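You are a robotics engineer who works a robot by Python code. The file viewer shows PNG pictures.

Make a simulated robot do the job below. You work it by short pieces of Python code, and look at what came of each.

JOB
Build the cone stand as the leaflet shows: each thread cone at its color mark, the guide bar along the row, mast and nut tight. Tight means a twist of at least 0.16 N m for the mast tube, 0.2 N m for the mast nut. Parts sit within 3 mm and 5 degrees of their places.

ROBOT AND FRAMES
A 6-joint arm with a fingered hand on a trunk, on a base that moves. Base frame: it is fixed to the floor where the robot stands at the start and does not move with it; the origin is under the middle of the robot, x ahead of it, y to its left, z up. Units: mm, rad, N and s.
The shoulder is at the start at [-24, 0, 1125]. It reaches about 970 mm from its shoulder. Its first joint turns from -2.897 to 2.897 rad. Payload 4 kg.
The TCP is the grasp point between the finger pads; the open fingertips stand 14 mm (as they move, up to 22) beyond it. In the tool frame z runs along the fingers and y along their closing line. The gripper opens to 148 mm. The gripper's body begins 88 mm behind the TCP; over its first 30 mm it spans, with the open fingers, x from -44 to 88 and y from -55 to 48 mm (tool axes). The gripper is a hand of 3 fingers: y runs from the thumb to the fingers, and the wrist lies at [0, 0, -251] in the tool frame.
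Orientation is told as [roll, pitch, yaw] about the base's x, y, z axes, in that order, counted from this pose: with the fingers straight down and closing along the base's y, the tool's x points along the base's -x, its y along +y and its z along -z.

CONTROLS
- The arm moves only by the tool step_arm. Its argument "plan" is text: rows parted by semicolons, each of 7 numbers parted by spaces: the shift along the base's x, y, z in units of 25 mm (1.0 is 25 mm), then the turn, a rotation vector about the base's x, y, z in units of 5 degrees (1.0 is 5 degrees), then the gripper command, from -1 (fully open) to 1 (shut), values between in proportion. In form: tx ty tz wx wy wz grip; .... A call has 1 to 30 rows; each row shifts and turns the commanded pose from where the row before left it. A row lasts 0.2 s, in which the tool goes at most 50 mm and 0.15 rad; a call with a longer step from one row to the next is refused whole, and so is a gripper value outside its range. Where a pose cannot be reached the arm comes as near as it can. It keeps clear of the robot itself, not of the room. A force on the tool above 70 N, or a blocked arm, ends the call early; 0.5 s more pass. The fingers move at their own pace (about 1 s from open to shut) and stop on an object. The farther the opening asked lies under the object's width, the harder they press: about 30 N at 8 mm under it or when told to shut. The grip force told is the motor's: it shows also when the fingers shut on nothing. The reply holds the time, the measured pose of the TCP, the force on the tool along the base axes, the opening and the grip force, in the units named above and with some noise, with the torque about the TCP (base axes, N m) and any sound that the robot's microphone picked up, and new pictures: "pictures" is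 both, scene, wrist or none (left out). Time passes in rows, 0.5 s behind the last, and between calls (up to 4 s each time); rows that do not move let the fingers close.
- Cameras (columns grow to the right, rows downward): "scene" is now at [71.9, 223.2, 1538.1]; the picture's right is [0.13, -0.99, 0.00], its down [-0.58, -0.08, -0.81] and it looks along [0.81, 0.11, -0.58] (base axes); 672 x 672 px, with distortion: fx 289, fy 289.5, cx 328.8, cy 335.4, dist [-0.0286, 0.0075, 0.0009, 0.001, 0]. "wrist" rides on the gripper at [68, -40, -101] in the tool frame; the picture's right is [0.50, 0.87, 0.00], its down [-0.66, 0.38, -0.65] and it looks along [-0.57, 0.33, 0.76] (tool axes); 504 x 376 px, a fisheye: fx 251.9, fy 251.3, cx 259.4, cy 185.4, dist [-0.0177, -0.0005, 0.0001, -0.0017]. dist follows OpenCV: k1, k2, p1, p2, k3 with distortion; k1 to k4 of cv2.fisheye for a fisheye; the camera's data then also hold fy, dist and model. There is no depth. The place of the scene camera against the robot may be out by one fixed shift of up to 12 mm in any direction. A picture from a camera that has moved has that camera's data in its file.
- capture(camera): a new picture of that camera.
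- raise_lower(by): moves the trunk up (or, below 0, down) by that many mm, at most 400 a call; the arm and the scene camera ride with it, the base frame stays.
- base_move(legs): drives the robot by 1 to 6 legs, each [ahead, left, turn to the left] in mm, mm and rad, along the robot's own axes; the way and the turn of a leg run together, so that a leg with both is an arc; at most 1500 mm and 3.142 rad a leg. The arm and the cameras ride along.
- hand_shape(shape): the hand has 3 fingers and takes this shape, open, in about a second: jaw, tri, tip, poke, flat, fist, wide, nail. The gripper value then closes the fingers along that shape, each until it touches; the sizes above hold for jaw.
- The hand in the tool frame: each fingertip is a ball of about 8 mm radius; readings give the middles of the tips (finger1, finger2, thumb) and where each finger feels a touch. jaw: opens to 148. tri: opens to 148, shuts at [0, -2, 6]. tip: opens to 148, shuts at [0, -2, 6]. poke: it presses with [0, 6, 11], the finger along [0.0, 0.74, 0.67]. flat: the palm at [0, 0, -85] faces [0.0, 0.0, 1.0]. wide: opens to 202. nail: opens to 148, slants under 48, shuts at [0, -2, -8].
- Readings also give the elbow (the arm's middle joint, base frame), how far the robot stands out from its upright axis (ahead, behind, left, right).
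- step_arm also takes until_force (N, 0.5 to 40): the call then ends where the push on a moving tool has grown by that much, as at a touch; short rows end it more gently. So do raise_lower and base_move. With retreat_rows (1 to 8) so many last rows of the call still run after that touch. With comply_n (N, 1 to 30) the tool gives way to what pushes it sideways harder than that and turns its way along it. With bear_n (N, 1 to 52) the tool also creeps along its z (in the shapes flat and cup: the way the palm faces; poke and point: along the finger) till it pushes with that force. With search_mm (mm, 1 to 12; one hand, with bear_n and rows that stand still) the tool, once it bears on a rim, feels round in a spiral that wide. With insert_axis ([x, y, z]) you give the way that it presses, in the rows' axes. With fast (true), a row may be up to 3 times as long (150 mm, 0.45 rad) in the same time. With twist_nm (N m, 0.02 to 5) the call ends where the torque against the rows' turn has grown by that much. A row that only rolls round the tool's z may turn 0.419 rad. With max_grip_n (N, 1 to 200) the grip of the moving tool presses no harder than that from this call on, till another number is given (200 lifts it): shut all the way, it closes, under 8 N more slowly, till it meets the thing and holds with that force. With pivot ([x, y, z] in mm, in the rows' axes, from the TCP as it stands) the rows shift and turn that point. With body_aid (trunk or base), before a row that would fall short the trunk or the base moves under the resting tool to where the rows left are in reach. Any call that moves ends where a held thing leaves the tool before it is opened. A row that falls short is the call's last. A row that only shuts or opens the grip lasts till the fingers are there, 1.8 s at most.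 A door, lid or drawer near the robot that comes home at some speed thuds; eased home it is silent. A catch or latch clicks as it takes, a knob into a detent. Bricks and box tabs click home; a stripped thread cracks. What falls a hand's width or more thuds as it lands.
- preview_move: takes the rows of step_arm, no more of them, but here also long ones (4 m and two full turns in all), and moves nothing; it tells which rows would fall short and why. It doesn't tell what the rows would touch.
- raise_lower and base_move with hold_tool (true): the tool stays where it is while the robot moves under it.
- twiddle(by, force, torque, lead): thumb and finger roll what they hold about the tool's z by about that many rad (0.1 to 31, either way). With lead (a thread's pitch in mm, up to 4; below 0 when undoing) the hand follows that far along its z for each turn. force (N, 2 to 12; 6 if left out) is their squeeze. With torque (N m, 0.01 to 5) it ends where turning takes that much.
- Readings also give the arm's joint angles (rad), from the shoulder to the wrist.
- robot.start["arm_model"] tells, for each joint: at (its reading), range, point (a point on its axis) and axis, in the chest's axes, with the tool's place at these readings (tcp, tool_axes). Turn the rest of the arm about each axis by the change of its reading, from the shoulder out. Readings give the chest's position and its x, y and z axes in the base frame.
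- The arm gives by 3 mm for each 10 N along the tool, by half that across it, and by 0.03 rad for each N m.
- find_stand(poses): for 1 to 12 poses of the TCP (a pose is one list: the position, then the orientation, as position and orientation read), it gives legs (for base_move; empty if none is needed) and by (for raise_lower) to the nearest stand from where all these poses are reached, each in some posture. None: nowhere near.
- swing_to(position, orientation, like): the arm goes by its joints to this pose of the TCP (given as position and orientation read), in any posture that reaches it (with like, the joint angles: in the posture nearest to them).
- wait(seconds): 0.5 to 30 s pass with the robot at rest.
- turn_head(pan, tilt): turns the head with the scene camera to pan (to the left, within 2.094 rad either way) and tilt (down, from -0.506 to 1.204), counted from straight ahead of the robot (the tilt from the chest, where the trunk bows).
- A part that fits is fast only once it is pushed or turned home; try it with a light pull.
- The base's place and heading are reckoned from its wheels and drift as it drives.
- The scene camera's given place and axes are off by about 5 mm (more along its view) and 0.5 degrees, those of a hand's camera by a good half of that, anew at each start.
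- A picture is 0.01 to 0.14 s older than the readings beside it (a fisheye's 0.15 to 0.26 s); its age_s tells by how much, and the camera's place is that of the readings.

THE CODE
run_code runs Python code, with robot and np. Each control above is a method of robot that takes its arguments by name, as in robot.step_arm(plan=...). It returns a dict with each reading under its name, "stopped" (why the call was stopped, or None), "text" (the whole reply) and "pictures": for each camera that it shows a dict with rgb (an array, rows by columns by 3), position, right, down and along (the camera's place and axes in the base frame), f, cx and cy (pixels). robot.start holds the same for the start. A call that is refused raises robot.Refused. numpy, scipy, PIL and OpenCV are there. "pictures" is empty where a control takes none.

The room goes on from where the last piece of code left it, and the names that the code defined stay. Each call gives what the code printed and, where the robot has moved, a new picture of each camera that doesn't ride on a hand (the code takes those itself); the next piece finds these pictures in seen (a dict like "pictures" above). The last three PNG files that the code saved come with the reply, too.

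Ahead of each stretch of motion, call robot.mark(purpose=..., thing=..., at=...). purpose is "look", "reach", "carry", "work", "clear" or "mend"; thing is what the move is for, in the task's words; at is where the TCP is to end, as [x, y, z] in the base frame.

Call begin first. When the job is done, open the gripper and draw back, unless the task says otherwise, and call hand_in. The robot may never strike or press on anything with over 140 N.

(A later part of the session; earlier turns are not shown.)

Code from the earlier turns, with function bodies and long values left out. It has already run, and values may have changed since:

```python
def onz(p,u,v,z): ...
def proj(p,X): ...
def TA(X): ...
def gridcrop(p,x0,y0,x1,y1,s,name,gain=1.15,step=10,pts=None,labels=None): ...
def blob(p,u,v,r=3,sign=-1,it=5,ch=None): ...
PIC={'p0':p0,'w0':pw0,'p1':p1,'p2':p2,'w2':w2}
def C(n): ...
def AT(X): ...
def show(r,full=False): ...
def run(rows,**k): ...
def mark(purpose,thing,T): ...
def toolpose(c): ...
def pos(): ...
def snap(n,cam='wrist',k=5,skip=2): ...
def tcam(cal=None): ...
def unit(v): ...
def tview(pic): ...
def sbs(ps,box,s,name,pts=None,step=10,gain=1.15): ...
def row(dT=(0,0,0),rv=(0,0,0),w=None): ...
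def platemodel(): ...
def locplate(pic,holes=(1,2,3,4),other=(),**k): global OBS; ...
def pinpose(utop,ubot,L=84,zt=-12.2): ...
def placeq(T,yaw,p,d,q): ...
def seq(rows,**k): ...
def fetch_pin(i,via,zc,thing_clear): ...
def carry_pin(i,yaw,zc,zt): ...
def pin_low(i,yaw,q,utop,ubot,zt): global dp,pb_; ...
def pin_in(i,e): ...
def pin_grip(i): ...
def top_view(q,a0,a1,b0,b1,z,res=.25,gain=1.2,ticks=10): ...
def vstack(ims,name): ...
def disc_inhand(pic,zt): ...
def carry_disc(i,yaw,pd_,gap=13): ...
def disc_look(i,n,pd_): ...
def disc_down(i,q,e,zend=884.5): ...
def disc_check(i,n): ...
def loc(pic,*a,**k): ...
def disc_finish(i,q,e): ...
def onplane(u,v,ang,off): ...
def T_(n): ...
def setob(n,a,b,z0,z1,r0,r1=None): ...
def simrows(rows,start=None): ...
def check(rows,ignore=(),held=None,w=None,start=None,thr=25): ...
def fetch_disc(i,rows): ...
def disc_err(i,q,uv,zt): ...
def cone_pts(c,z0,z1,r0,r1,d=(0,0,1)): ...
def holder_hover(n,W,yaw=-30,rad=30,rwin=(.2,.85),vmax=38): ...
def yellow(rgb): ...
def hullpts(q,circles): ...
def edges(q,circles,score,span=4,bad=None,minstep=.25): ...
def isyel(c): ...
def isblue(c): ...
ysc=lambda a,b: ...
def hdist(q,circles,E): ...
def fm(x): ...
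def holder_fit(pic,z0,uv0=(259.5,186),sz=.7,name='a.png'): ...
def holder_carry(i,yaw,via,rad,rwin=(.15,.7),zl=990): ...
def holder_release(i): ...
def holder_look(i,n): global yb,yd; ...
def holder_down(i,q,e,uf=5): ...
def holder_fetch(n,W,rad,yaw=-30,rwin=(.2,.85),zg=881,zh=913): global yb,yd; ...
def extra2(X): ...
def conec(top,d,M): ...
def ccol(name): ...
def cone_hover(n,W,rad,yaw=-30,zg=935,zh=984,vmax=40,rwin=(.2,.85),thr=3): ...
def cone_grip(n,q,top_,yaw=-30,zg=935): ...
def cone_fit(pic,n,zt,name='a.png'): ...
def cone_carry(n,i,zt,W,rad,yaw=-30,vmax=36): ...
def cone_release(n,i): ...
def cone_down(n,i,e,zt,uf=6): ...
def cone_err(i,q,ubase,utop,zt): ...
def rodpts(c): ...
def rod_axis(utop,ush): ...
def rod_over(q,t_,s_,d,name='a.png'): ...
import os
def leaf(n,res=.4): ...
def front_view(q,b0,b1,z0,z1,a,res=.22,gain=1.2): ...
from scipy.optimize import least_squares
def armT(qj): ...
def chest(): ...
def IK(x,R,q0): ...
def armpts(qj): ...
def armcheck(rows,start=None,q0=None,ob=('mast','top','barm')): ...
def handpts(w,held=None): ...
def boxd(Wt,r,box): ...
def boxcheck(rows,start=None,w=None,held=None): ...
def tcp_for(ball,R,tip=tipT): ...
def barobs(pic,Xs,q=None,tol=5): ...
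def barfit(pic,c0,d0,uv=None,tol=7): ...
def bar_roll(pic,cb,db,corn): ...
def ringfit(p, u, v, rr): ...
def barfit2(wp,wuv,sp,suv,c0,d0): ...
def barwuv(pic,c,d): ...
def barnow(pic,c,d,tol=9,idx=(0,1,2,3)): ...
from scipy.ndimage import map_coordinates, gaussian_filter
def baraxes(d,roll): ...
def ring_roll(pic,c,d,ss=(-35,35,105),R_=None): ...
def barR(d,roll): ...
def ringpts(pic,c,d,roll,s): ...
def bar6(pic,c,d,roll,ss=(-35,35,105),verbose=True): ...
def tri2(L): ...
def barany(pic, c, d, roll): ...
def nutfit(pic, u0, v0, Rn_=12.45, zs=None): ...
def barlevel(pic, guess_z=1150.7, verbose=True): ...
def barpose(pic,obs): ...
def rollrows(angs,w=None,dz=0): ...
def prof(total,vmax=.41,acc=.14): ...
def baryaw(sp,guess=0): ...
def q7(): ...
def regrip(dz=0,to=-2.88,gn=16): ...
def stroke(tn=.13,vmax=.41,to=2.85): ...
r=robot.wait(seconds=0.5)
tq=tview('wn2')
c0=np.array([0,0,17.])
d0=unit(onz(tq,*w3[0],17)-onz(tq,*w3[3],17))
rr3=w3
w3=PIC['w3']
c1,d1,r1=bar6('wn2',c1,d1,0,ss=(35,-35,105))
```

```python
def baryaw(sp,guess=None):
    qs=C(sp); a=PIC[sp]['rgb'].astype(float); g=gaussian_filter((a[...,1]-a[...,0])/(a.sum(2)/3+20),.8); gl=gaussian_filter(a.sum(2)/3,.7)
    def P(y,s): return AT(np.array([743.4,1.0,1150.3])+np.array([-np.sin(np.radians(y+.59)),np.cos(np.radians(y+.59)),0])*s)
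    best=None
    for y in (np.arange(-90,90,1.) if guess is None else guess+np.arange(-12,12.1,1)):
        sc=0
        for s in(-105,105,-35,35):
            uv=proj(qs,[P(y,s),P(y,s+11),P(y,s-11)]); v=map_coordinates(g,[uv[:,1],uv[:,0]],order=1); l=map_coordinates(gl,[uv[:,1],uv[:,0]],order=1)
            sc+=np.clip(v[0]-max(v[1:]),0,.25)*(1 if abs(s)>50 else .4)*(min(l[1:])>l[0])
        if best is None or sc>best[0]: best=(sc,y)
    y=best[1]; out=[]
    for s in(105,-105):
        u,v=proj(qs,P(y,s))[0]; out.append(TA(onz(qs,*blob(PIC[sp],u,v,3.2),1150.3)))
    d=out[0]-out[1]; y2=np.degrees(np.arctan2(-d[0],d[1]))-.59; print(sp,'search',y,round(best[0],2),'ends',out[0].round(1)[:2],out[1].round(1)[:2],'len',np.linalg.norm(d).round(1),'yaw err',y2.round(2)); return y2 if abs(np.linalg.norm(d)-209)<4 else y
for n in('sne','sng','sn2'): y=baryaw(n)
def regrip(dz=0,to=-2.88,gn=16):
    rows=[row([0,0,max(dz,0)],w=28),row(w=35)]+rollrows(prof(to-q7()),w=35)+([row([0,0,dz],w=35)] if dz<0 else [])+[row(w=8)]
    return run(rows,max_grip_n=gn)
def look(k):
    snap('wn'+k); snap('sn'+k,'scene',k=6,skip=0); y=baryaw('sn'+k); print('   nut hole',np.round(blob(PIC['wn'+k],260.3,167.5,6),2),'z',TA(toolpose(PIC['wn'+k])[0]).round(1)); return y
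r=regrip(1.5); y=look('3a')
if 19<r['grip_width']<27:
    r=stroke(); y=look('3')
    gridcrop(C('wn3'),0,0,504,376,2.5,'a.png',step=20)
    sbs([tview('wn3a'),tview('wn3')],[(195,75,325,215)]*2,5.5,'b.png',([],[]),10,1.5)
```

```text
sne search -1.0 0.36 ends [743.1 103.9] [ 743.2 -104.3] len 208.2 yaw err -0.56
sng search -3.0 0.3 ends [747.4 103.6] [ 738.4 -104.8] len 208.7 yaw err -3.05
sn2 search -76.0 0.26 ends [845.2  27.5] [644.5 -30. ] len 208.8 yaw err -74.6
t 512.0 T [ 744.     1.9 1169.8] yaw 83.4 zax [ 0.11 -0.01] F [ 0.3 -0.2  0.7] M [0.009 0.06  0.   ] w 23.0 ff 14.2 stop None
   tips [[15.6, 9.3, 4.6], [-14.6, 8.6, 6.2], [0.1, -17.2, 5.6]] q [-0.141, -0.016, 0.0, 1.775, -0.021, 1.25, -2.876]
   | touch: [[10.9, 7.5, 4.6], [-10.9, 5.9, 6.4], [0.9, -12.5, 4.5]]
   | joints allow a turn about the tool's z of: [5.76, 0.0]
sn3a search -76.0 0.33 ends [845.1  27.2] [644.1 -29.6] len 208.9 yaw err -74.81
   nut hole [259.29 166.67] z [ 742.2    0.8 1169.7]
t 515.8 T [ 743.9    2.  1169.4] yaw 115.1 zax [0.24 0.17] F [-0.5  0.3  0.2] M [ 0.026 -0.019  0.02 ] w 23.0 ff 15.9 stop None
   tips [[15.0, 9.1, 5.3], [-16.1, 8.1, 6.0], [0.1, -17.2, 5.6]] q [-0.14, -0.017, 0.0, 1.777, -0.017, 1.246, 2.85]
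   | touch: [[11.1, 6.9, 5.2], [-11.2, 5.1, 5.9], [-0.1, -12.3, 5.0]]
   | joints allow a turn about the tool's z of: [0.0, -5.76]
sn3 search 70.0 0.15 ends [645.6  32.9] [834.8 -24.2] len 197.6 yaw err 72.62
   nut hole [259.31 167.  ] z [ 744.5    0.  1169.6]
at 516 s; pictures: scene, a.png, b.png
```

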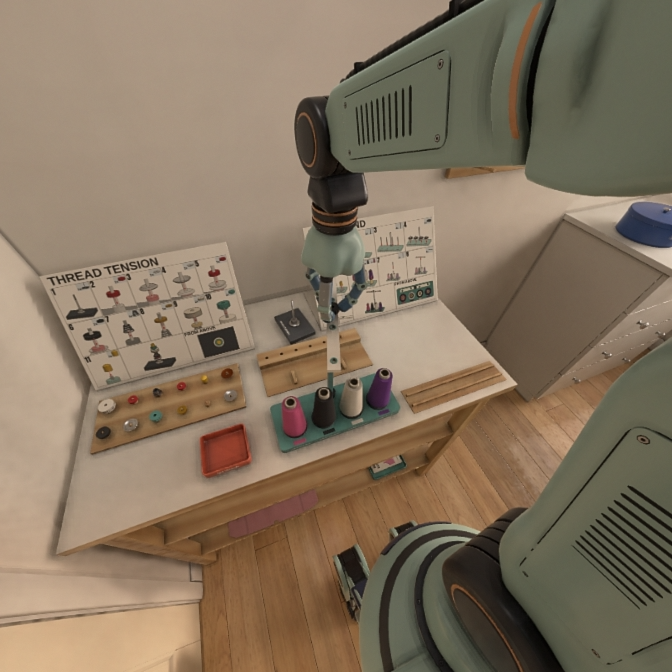

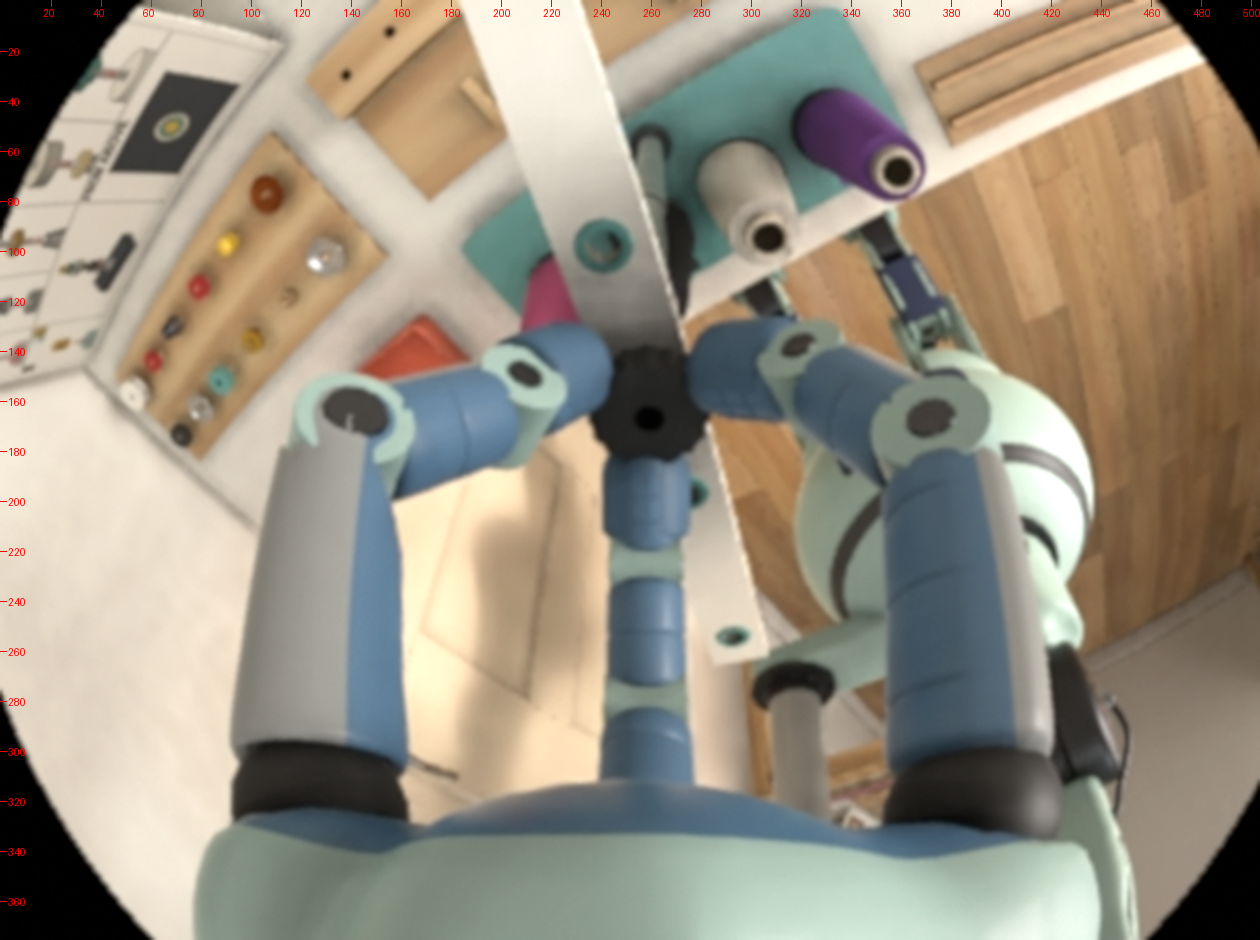

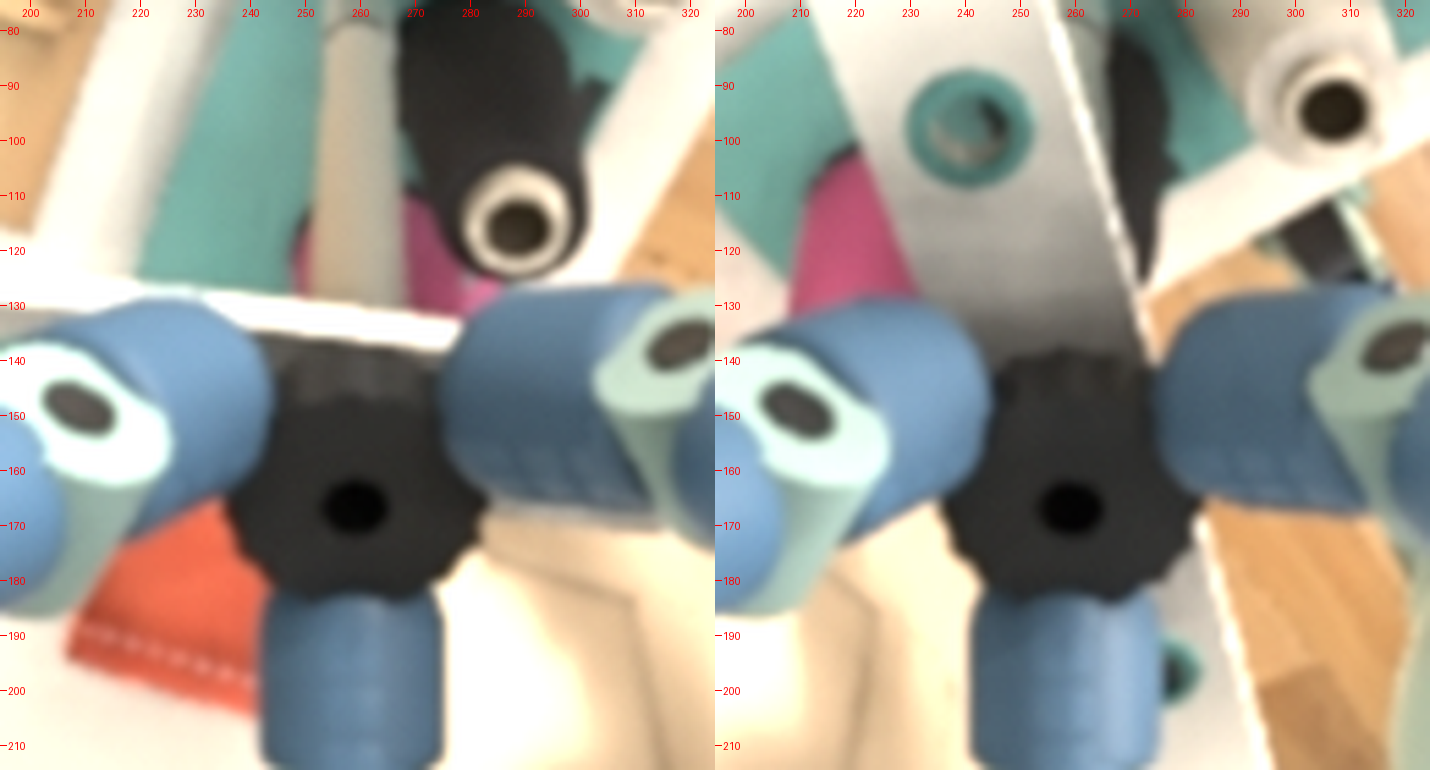

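```python
def nutgap(pic,rings,un=(260,168)):
    # rings: [(s,(u,v),r)], bar taken as square to the tool axis
    tq=tview(pic); ob_=[(s,ringfit(PIC[pic],*w_,r_)) for s,w_,r_ in rings]; x_,R_=toolpose(PIC[pic]); dz=R_.T@np.array([0,0,-1.])
    def pts(v):
        d=np.array([np.cos(v[3]),np.sin(v[3]),0]); d=unit(d-dz*(d@dz)); return [v[:3]+d*s for s,_ in ob_]
    A=onz(tq,*ob_[0][1],17); B_=onz(tq,*ob_[-1][1],17); d=(B_-A)*np.sign(ob_[-1][0]-ob_[0][0])
    s=least_squares(lambda v:(proj(tq,pts(v))-np.array([w_ for _,w_ in ob_])).ravel(),[0,0,17,np.arctan2(d[1],d[0])]); c=s.x[:3]
    u=blob(PIC[pic],*un,6); h=least_squares(lambda h:proj(tq,[c-dz*h[0]])[0]-u,[14]); dw=TA(R_@np.array([np.cos(s.x[3]),np.sin(s.x[3]),0]))
    y=(np.degrees(np.arctan2(-dw[0],dw[1]))-.59+90)%180-90
    print(pic,'bar in tool',c.round(1),'yaw',round(y,1),'nut top over rings',h.x.round(2),'side err px',h.fun.round(1)); return c,y,h.x[0]
nutgap('wnf',[(-35,(288.6,98.5),11.5),(105,(209.7,248),7.5)]); nutgap('wn2a',[(-35,(290.4,99.2),11.5),(105,(205.1,249.1),7.5)])
nutgap('wn2',[(-105,(107.5,46),10),(-35,(211,117),11),(35,(302,185.5),9)]); nutgap('wn3',[(-35,(241,97.5),11.5),(105,(292.5,254),7.5)],(259.3,167))
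import json,glob
fs=sorted(glob.glob('pics/*_scene.json'),key=lambda f:int(os.path.basename(f).split('_')[0]))[-70:]
print(json.load(open(fs[-1])).keys())
sbs([C('sn2a'),C('sn3a')],[(318,295,346,323)]*2,22,'a.png',([],[]),5,2.2)
for n in('sn2a','sn3a'): print(n,np.round(blob(PIC[n],332.1,306.3,1.8),2))
```

```text
wnf bar in tool [ 0.2 -0.3 18.7] yaw -0.0 nut top over rings [17.5] side err px [-0.  0.]
wn2a bar in tool [ 0.9 -1.1 16.1] yaw -2.7 nut top over rings [16.07] side err px [-0.2  0. ]
wn2 bar in tool [-0.8  0.6 16.9] yaw -77.0 nut top over rings [14.06] side err px [ 1.4 -0. ]
wn3 bar in tool [-0.9  0.  17.5] yaw 70.3 nut top over rings [12.94] side err px [0.5 0. ]
dict_keys(['position', 'right', 'down', 'along', 'f', 'cx', 'cy', 'fy', 'dist', 'model', 'age_s'])
sn2a [332.12 306.33]
sn3a [331.98 305.98]
at 516 s; pictures: a.png
```

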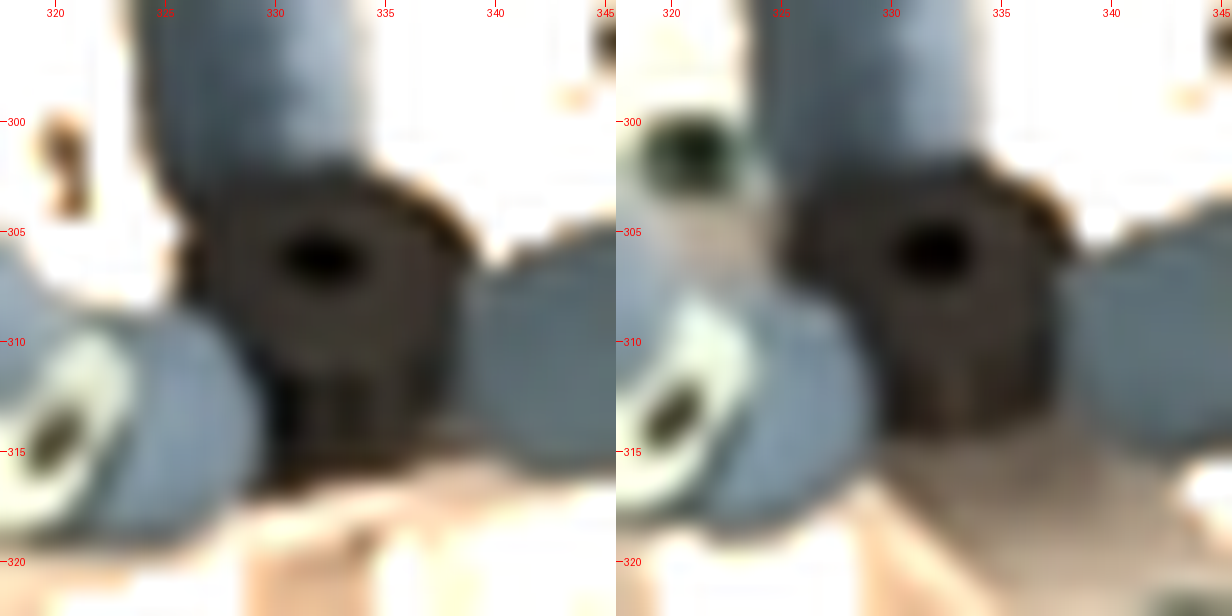

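```python
sbs([C(n) for n in('srf','srg','sne','sng','sn2a','sn2','sn3a')],[(322,345,339,395)]*7,12,'a.png',[[]]*7,5,1.3)
sbs([tview(n) for n in('wne','wnf','wng','wn2a','wn2','wn3a')],[(246,42,274,98)]*6,9,'b.png',[[]]*6,5,1.3)
```

```text
Traceback (most recent call last):
  File "code163", line 2, in <module>
    sbs([C(n) for n in('srf','srg','sne','sng','sn2a','sn2','sn3a')],[(322,345,339,395)]*7,12,'a.png',[[]]*7,5,1.3)
    ~~~^^^^^^^^^^^^^^^^^^^^^^^^^^^^^^^^^^^^^^^^^^^^^^^^^^^^^^^^^^^^^^^^^^^^^^^^^^^^^^^^^^^^^^^^^^^^^^^^^^^^^^^^^^^^
  File "code25", line 10, in sbs
    gridcrop(q,*(box if not isinstance(box,list) else box[i]),s,'/tmp/_t.bmp',gain,step,pts[i] if isinstance(pts,tuple) else pts); ims.append(Image.open('/tmp/_t.bmp').copy())
    ~~~~~~~~^^^^^^^^^^^^^^^^^^^^^^^^^^^^^^^^^^^^^^^^^^^^^^^^^^^^^^^^^^^^^^^^^^^^^^^^^^^^^^^^^^^^^^^^^^^^^^^^^^^^^^^^^^^^^^^^^^^^^
  File "code9", line 10, in gridcrop
    for i,(u,v) in enumerate(proj(p,pts)):
                             ~~~~^^^^^^^
  File "code2", line 14, in proj
    X=np.atleast_2d(np.array(X,float)); c=(X-p['position'])@Rm(p)
                                           ~^~~~~~~~~~~~~~
ValueError: operands could not be broadcast together with shapes (7,0) (3,)
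at 516 s; pictures: none, as the robot has not moved
```

```python
sbs([C(n) for n in('srf','srg','sne','sng','sn2a','sn2','sn3a')],(322,345,339,395),12,'a.png',None,5,1.3)
sbs([tview(n) for n in('wne','wnf','wng','wn2a','wn2','wn3a')],(246,42,274,98),9,'b.png',None,5,1.3)
```

```text
at 516 s; pictures: a.png, b.png
```

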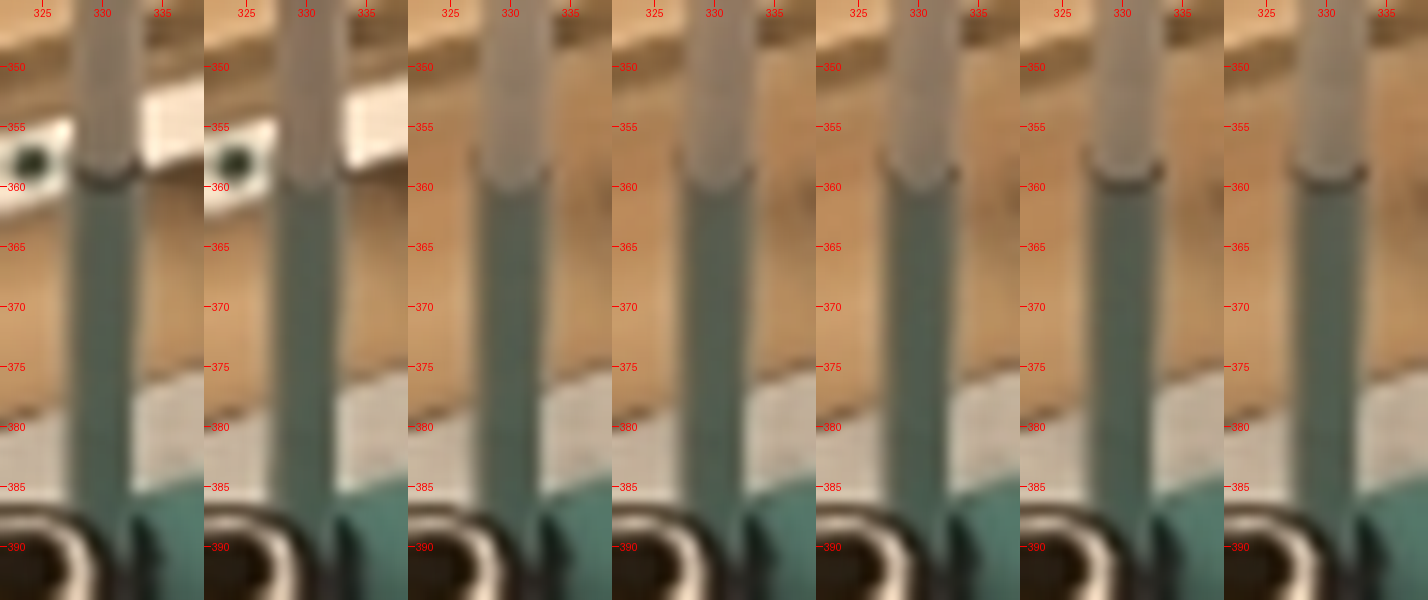

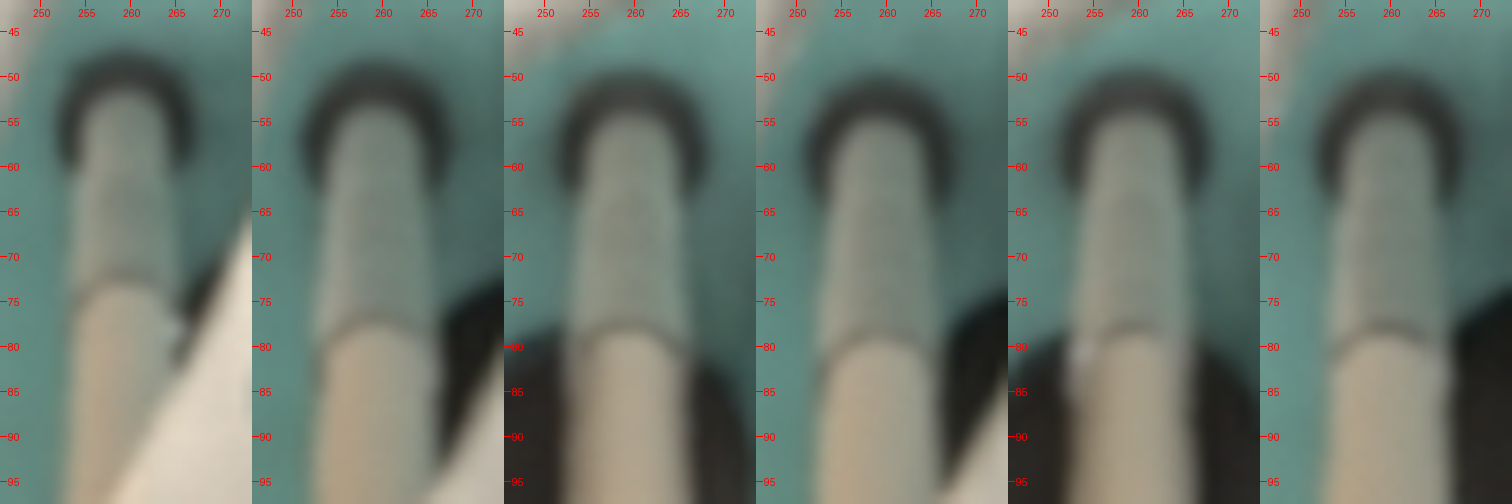

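```python
P0=pos(); mark('mend','upper mast rod',[P0[0],P0[1],P0[2]-4])
r=run([row(w=0)],max_grip_n=200)
r=run([row([0,0,-1.5])]*11,until_force=22)
r=robot.wait(seconds=0.5); show(r)
y=look('3b')
gridcrop(C('wn3b'),0,0,504,376,2.5,'a.png',step=20)
sbs([C(n) for n in('srg','sn3a','sn3','sn3b')],(312,290,349,395),8,'b.png',None,5,1.3)
```

```text
t 516.2 T [ 744.4    1.7 1168.6] yaw 115.2 zax [0.13 0.13] F [-0.1  0.7 -1.5] M [-0.016 -0.016  0.03 ] w 23.2 ff 30.2 stop None
   tips [[15.0, 9.1, 5.3], [-15.5, 8.2, 5.2], [-0.1, -17.2, 4.9]] q [-0.14, -0.017, 0.0, 1.778, -0.017, 1.246, 2.847]
   | mean force: [-0.17, 0.15, -0.27]
   | touch: [[11.5, 6.7, 5.2], [-10.5, 5.8, 6.0], [0.0, -11.9, 4.9]]
   | joints allow a turn about the tool's z of: [0.0, -5.76]
t 519.0 T [ 743.4    0.2 1165.6] yaw 115.2 zax [0.18 0.02] F [-0.3 -0.   4.1] M [ 0.022  0.003 -0.04 ] w 24.3 ff 29.7 stop stopped in row 11: the force on the tool changed by as much as was asked; the commanded pose now lies on the row's line, as far along as the tool got
   tips [[14.7, 9.4, 4.1], [-15.5, 8.2, 5.2], [0.5, -16.9, 4.3]] q [-0.14, -0.014, 0.0, 1.784, -0.017, 1.237, 2.847]
   | touch: [[11.4, 7.7, 5.0], [-12.2, 4.6, 4.7], [0.7, -12.0, 4.4]]
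   | joints allow a turn about the tool's z of: [0.0, -5.76]
   | stopped in row 11: the force on the tool changed by as much as was asked; the commanded pose now lies on the row's line, as far along as the tool got
t 519.8 T [ 743.3    0.4 1165.5] yaw 115.2 zax [0.18 0.02] F [-0.9  1.1  4.3] M [-0.003 -0.01   0.   ] w 24.3 ff 29.8 stop None
   tips [[14.7, 9.4, 4.1], [-15.5, 8.2, 5.2], [0.5, -16.9, 4.3]] q [-0.14, -0.014, 0.0, 1.785, -0.017, 1.236, 2.848]
   | mean force: [0.58, 0.18, 4.55]
   | touch: [[11.1, 7.6, 4.3], [-12.0, 6.1, 5.5], [0.3, -11.5, 4.8]]
sn3b search 70.0 0.2 ends [645.9  38.2] [828.7 -22.4] len 192.6 yaw err 71.06
   nut hole [259.71 169.81] z [ 744.3    0.  1166.9]
at 520 s; pictures: scene, a.png, b.png
```

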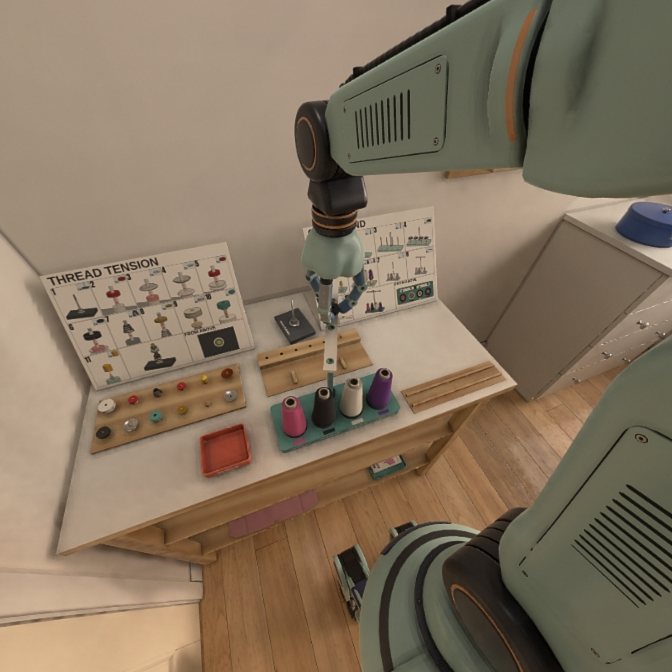

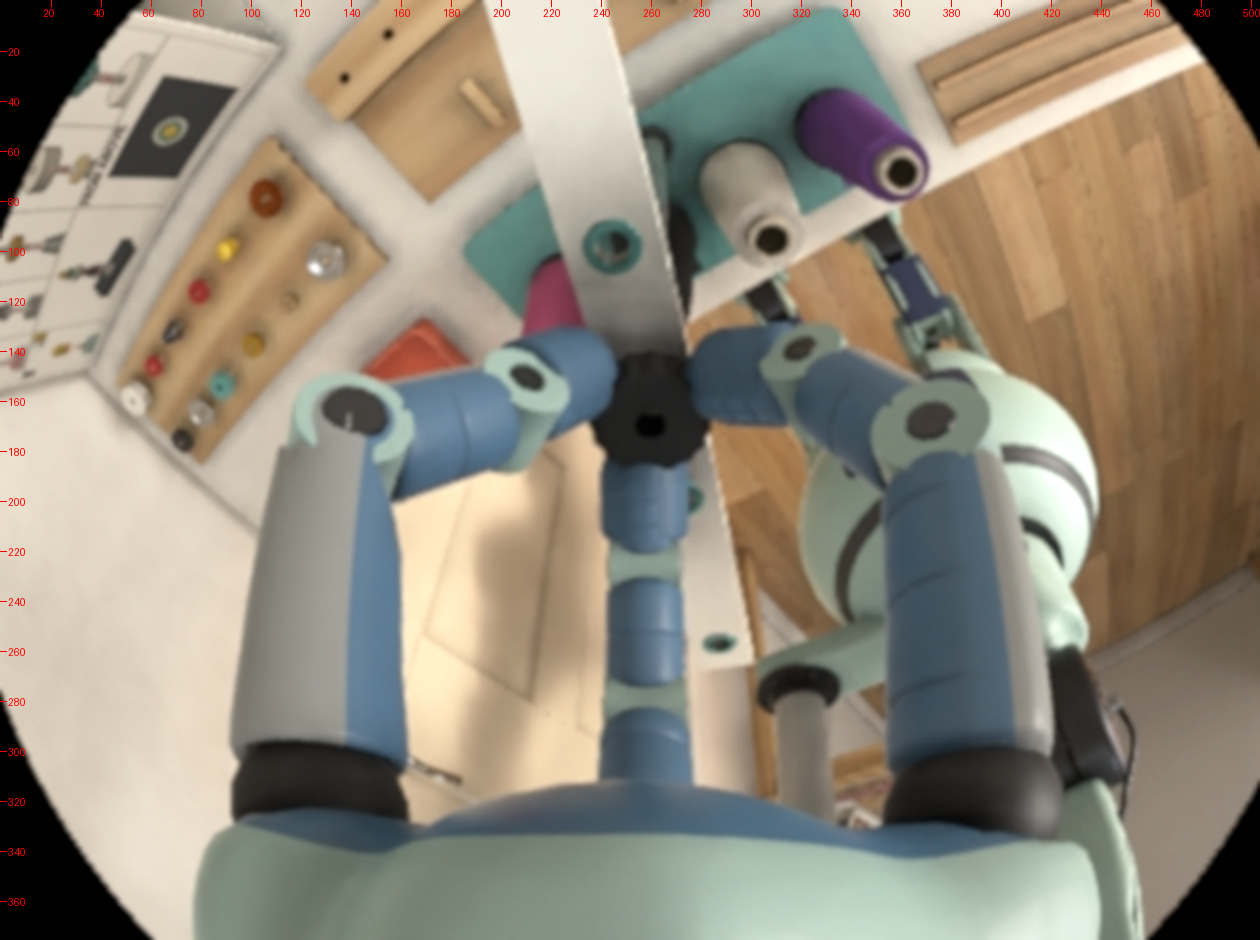

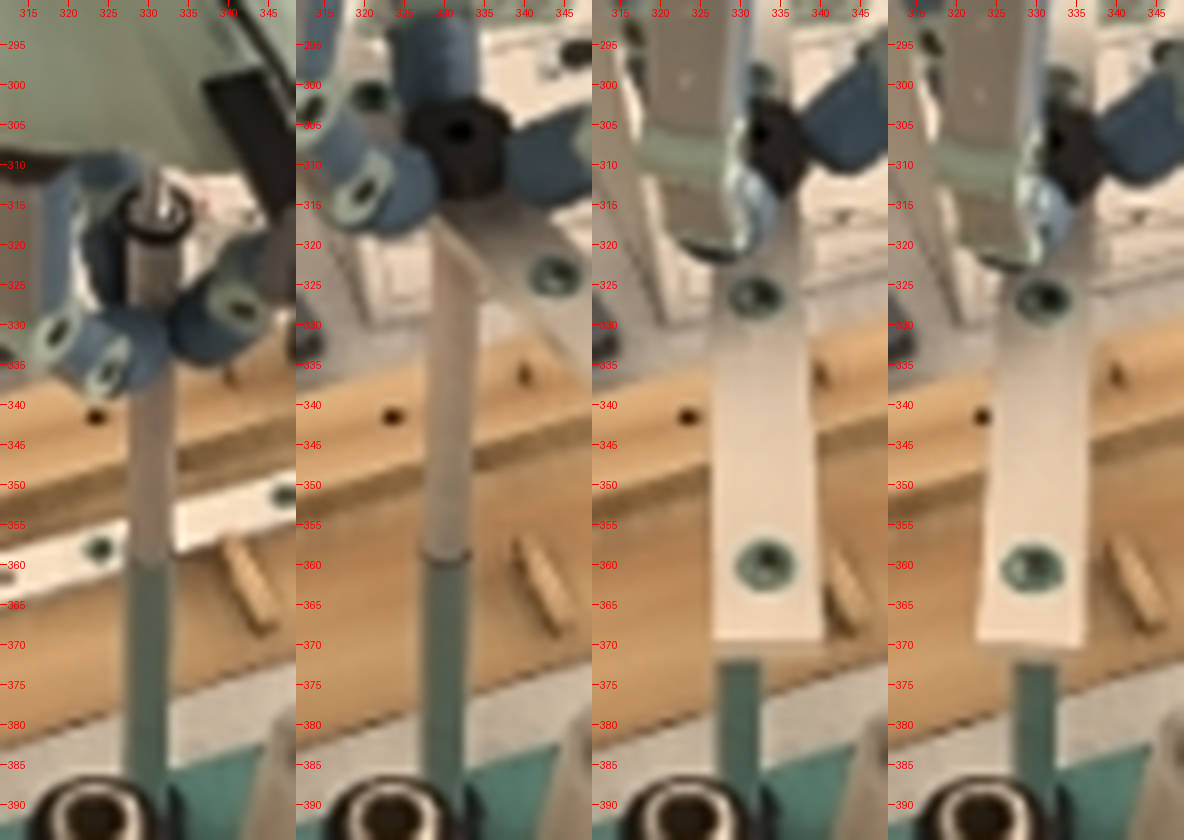

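```python
def barz(sp,rings,c=(743.15,-0.2),free=False):
    qs=C(sp); ob_=[(s,ringfit(PIC[sp],*w_,r_) if r_>3.4 else blob(PIC[sp],*w_,r_)) for s,w_,r_ in rings]
    def f(v):
        cc_=np.array([c[0]+v[2],c[1]+v[3],v[0]]); e=(proj(qs,[AT(cc_+np.array([-np.sin(v[1]),np.cos(v[1]),0])*s) for s,_ in ob_])-np.array([w_ for _,w_ in ob_])).ravel()
        return np.r_[e/.15,v[2:]/(2 if free else .3)]
    s=min((least_squares(f,[1150,y0,0,0]) for y0 in np.radians([0,60,120,180,240,300])),key=lambda s:s.cost); print(sp,'z',s.x[0].round(2),'yaw',(np.degrees(s.x[1])-.59).round(1),'shift',s.x[2:].round(1),'res',(s.fun[:-2]*.15).round(1))
def ringuv(sp,y,s): return tuple(proj(C(sp),AT(np.array([743.15,-.2,1150.8])+np.array([-np.sin(np.radians(y+.59)),np.cos(np.radians(y+.59)),0])*s))[0])
for sp,y in(('sne',-.5),('sng',-3),('sn2a',-3.4),('sn2',-74.6),('sn3a',-74.8)): barz(sp,[(s,ringuv(sp,y,s),3.2) for s in(105,-105)])
for sp,u1,u2 in(('sn3',(333,360.2),(332,326.7)),('sn3b',(329.5,360.5),(330.8,327))): barz(sp,[(105,u1,4),(35,u2,3.6)])
nutgap('wn3b',[(-35,(244.5,98),11.5),(105,(287,256.5),7.5)],(259.7,169.8))
for n in('sne','sn2a','sn3a','sn3','sn3b'): print(n,np.round(blob(PIC[n],323.5,392.5,2.5),2),np.round(blob(PIC[n],353.5,382,2.5),2),np.round(blob(PIC[n],383.5,372,2.5),2),np.round(blob(PIC[n],291,401,2.5),2))
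```

```text
sne z 1149.68 yaw 359.6 shift [ 0.4 -0.3] res [-0.4  0.2  0.4 -0.1]
sng z 1149.76 yaw 357.0 shift [ 0.2 -0.5] res [-0.3  0.2  0.2 -0. ]
sn2a z 1150.22 yaw -3.3 shift [ 0.5 -0.4] res [-0.5  0.3  0.4 -0.1]
sn2 z 1151.85 yaw -74.8 shift [ 0.4 -0.3] res [-0.3 -0.4  0.2  0.4]
sn3a z 1151.67 yaw 285.1 shift [ 0.3 -0.3] res [-0.3 -0.3  0.1  0.4]
sn3 z 1155.96 yaw 70.6 shift [-0.3  0.7] res [-0.1 -1.1  0.4  1.1]
sn3b z 1153.66 yaw 67.3 shift [-0.6 -0.1] res [ 0.1 -1.1 -0.2  1.1]
wn3b bar in tool [-0.6  0.2 15.6] yaw 67.6 nut top over rings [13.67] side err px [0.7 0. ]
sne [323.99 392.11] [353.9  381.55] [384.42 372.37] [290.74 401.56]
sn2a [323.96 392.13] [353.94 381.55] [384.46 372.37] [290.74 401.5 ]
sn3a [323.9  392.14] [353.97 381.54] [384.39 372.34] [290.71 401.5 ]
sn3 [323.99 392.16] [353.88 381.53] [384.4  372.37] [290.78 401.59]
sn3b [323.91 392.13] [353.84 381.45] [384.38 372.29] [290.68 401.43]
at 520 s; pictures: none, as the robot has not moved
```

```python
mark('work','mast nut',pos())
rows=[row([0,0,1.4]),row(w=28),row([0,0,2.2],w=35)]+rollrows(prof(-2.88-q7()),w=35)+[row(w=35)]
r=run(rows); y=look('4a')
gridcrop(C('wn4a'),0,0,504,376,2.5,'a.png',step=20)
sbs([tview(n) for n in('wne','wnf','wn2a','wn3a','wn4a')],(246,42,274,98),10,'b.png',None,5,1.3)
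```

```text
t 524.8 T [ 743.3    1.5 1167.6] yaw 83.1 zax [-0.24 -0.09] F [ 0.4  0.4 -0.2] M [ 0.038 -0.012  0.02 ] w 36.9 ff 0.0 stop None
   tips [[21.7, 13.0, 6.0], [-22.0, 13.1, 5.4], [-0.3, -25.8, 5.4]] q [-0.141, -0.012, 0.0, 1.778, -0.019, 1.246, -2.876]
   | joints allow a turn about the tool's z of: [5.76, 0.0]
sn4a search 70.0 0.21 ends [646.   38.5] [840.8 -20.9] len 203.7 yaw err 72.47
   nut hole [259.08 167.71] z [ 743.2    0.1 1168.8]
at 525 s; pictures: scene, a.png, b.png
```

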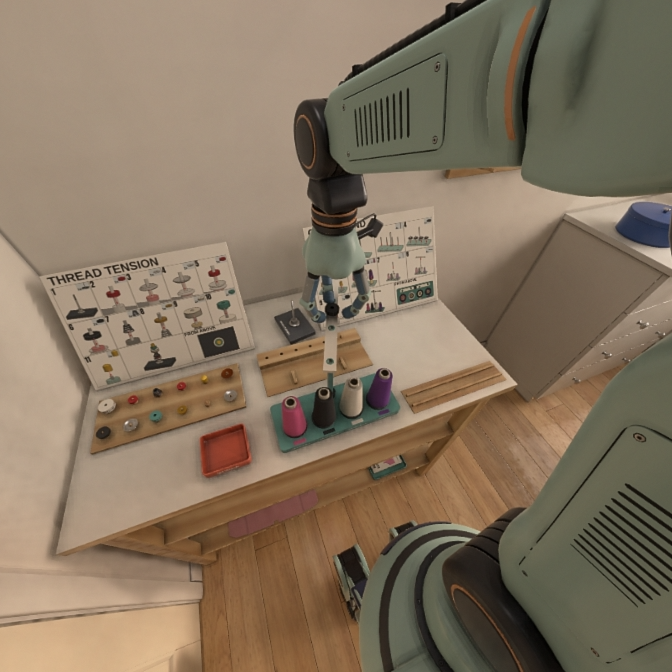

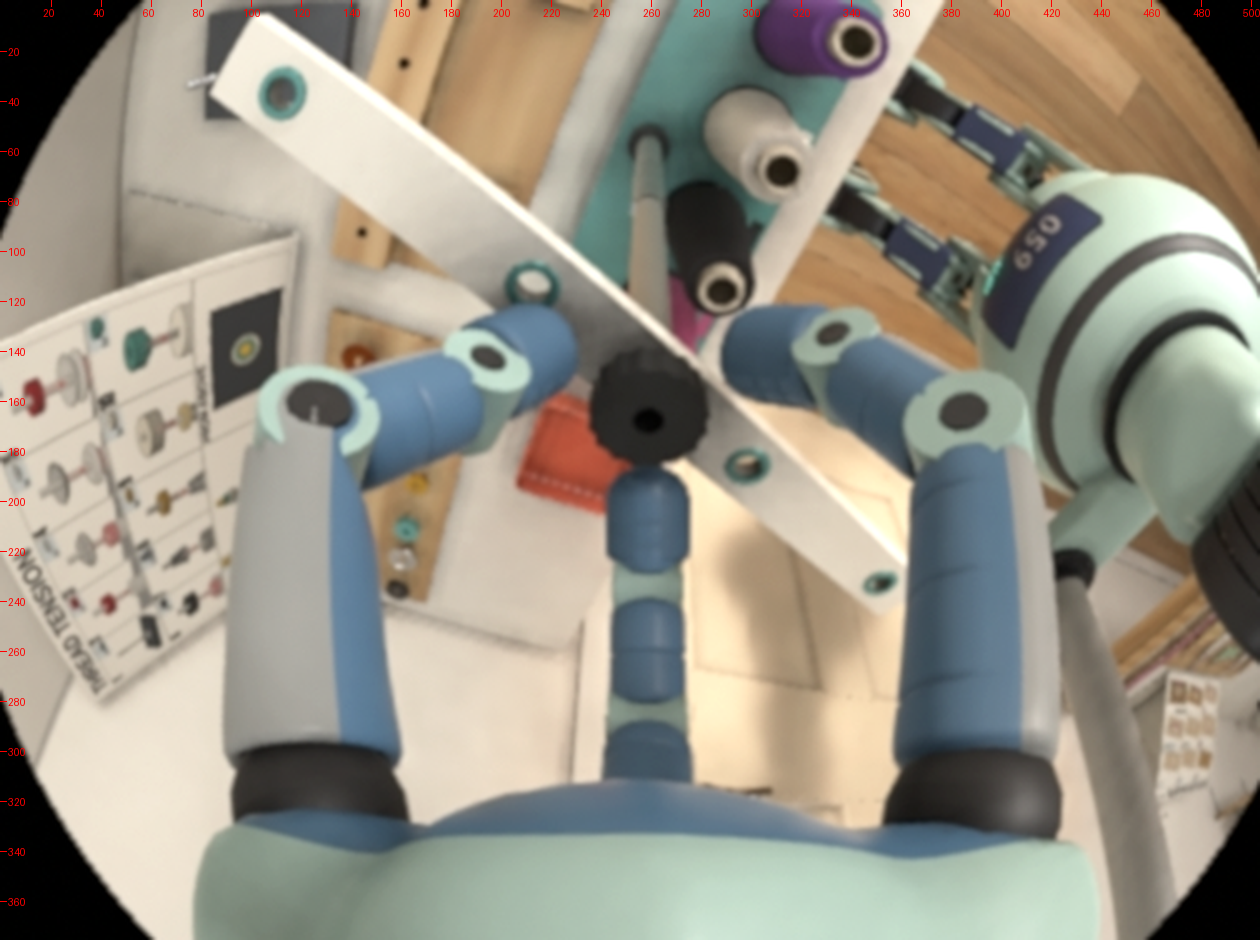

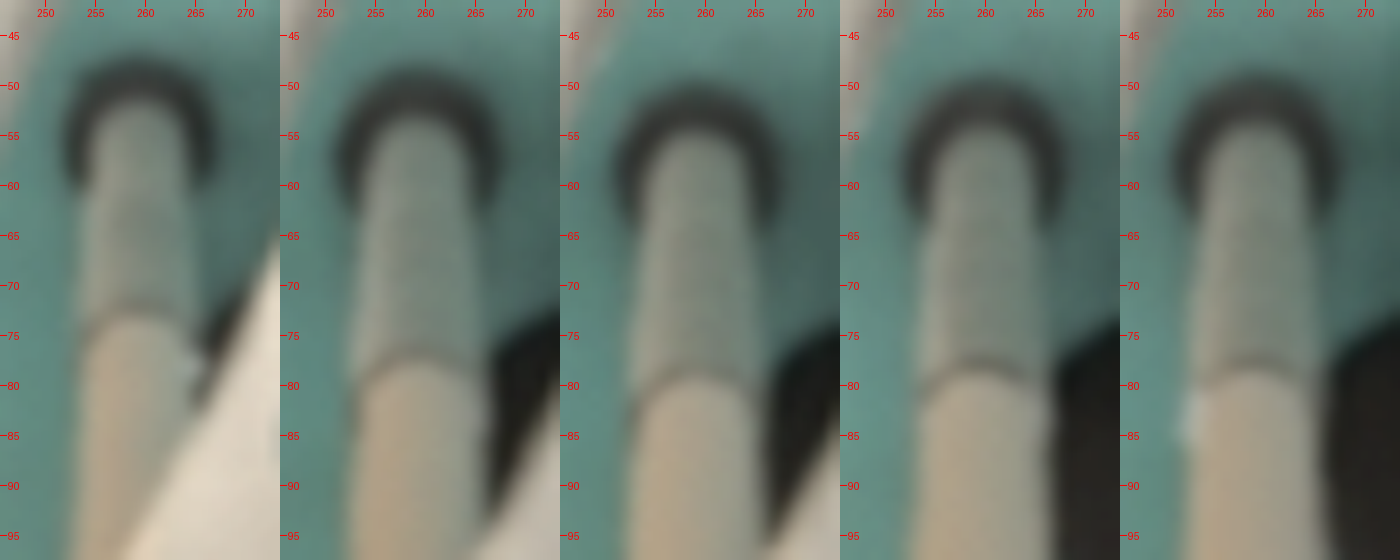

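```python
nutgap('wn4a',[(-105,(112.5,36.5),10),(35,(298.5,185.5),9),(105,(351.5,232.5),6.5)],(259,167.7))
tq=tview('wn4a'); rr4=[ringfit(PIC['wn4a'],351.5,232.5,6.5),ringfit(PIC['wn4a'],298.5,185.5,9),None,None,ringfit(PIC['wn4a'],112.5,36.5,10)]
d0=unit(onz(tq,*rr4[0],17)-onz(tq,*rr4[4],17)); c1,d1=barfit2('wn4a',rr4,None,None,np.array([0,0,17.]),d0)
def jointdark(n):
    a=PIC[n]['rgb'].astype(float).sum(2)/3; pr=a[66:92,257:262].mean(1); k=4+np.argmin(pr[4:-4]); lo=pr[k-6:k-3].mean(); hi=pr[k+4:k+7].mean()
    base=np.where(np.arange(-3,4)<0,lo,np.where(np.arange(-3,4)>0,hi,(lo+hi)/2)); return round(float(((base-pr[k-3:k+4])/base).sum()),3),66+k
print([(n,jointdark(n)) for n in('wne','wnf','wng','wn2a','wn2','wn3a','wn4a')])
sbs([C(n) for n in('sn2a','sn3a','sn4a')],(312,282,352,330),12,'a.png',None,5,1.5)
gridcrop(tq,225,120,300,200,10,'b.png',step=5,gain=1.8)
for n in('sn2a','sn3a','sn4a'): print(n,np.round(blob(PIC[n],332.1,306.3,1.8),2))
```

```text
wn4a bar in tool [-1.   0.3 18. ] yaw 67.6 nut top over rings [13.67] side err px [ 1.3 -0. ]
bar wn4a centre [-0.96  0.07 18.08] az 104.88 droop -0.01 at grip [ 20.86 -82.08  18.09] res [ 0. -0. -0.  0.  0. -0.]
   ends [array([ 629.7,   46. , 1151.4]), array([ 743.1,    1.1, 1150.8]), array([ 856.5,  -43.9, 1150.1])]
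[('wne', (0.396, np.int64(72))), ('wnf', (0.366, np.int64(77))), ('wng', (0.335, np.int64(78))), ('wn2a', (0.46, np.int64(78))), ('wn2', (0.397, np.int64(78))), ('wn3a', (0.453, np.int64(78))), ('wn4a', (0.379, np.int64(78)))]
sn2a [332.12 306.33]
sn3a [331.98 305.98]
sn4a [331.67 307.11]
at 525 s; pictures: a.png, b.png
```

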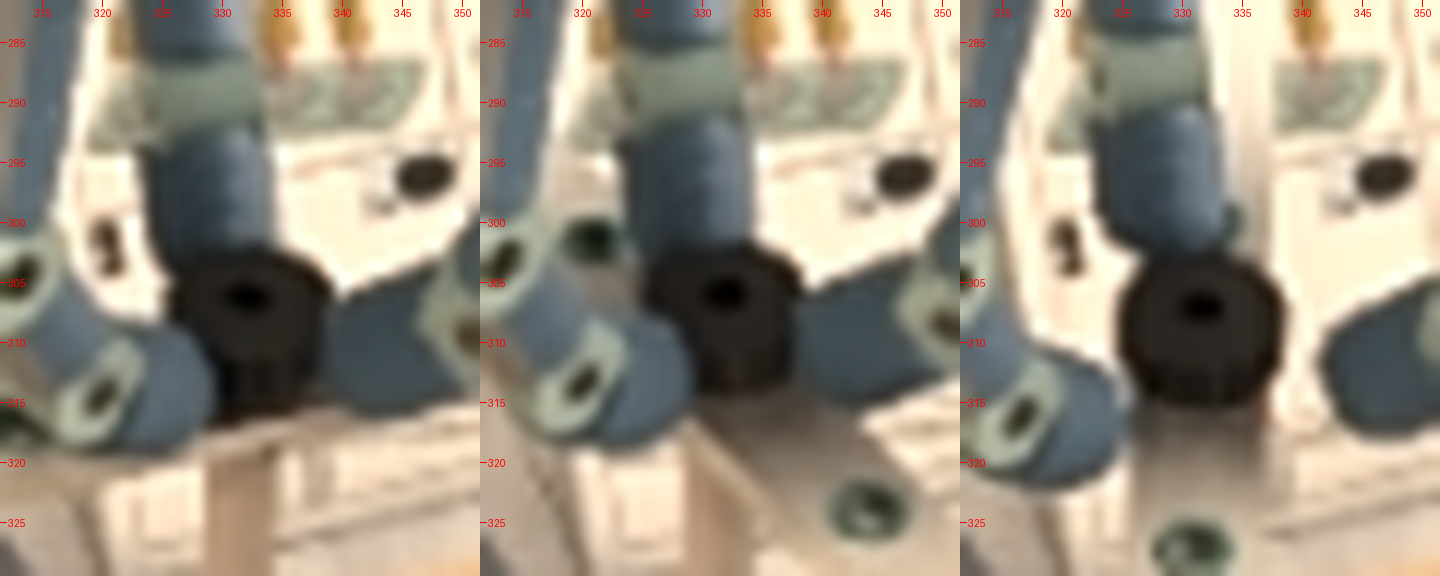

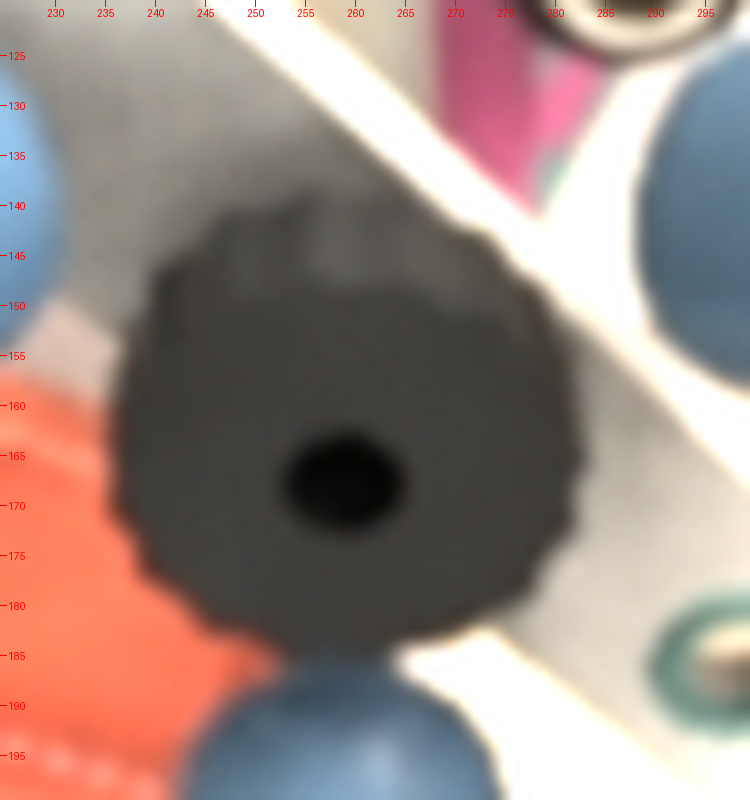

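```python
def stroke(tn=.13,vmax=.41,to=2.85,bn=4):
    return run([row()]*2+rollrows(prof(to-q7(),vmax))[:27]+[row()],twist_nm=tn,bear_n=bn)
r=run([row(w=8)],max_grip_n=20)
r=stroke(); y=look('4')
gridcrop(C('wn4'),0,0,504,376,2.5,'a.png',step=20)
```

```text
t 526.6 T [ 742.5    2.1 1167. ] yaw 83.1 zax [-0.24 -0.09] F [-0.1  0.   0.4] M [-0.009 -0.029  0.02 ] w 23.2 ff 19.9 stop None
   tips [[15.9, 9.3, 5.7], [-16.4, 8.7, 4.8], [-0.2, -17.2, 5.1]] q [-0.141, -0.014, 0.0, 1.782, -0.019, 1.246, -2.875]
   | mean force: [-0.22, 0.0, 0.12]
   | touch: [[11.2, 5.7, 5.3], [-10.6, 6.6, 5.6], [0.3, -11.7, 5.2]]
   | joints allow a turn about the tool's z of: [5.76, 0.0]
t 530.9 T [ 743.7    1.2 1165. ] yaw 115.0 zax [0.39 0.12] F [0.6 0.  5.2] M [-0.064  0.031  0.05 ] w 24.0 ff 19.9 stop None
   tips [[14.7, 8.0, 5.5], [-16.4, 8.7, 4.8], [-0.2, -17.2, 5.1]] q [-0.141, -0.017, 0.0, 1.792, -0.019, 1.227, 2.854]
   | touch: [[10.9, 5.7, 6.3], [-11.9, 5.5, 5.1], [0.0, -11.3, 5.1]]
   | joints allow a turn about the tool's z of: [0.175, -5.76]
sn4 search 0.0 0.3 ends [743.1 103.8] [ 745.  -102.3] len 206.1 yaw err -0.05
   nut hole [259.05 170.62] z [ 743.5   -0.6 1164.4]
at 531 s; pictures: scene, a.png
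```

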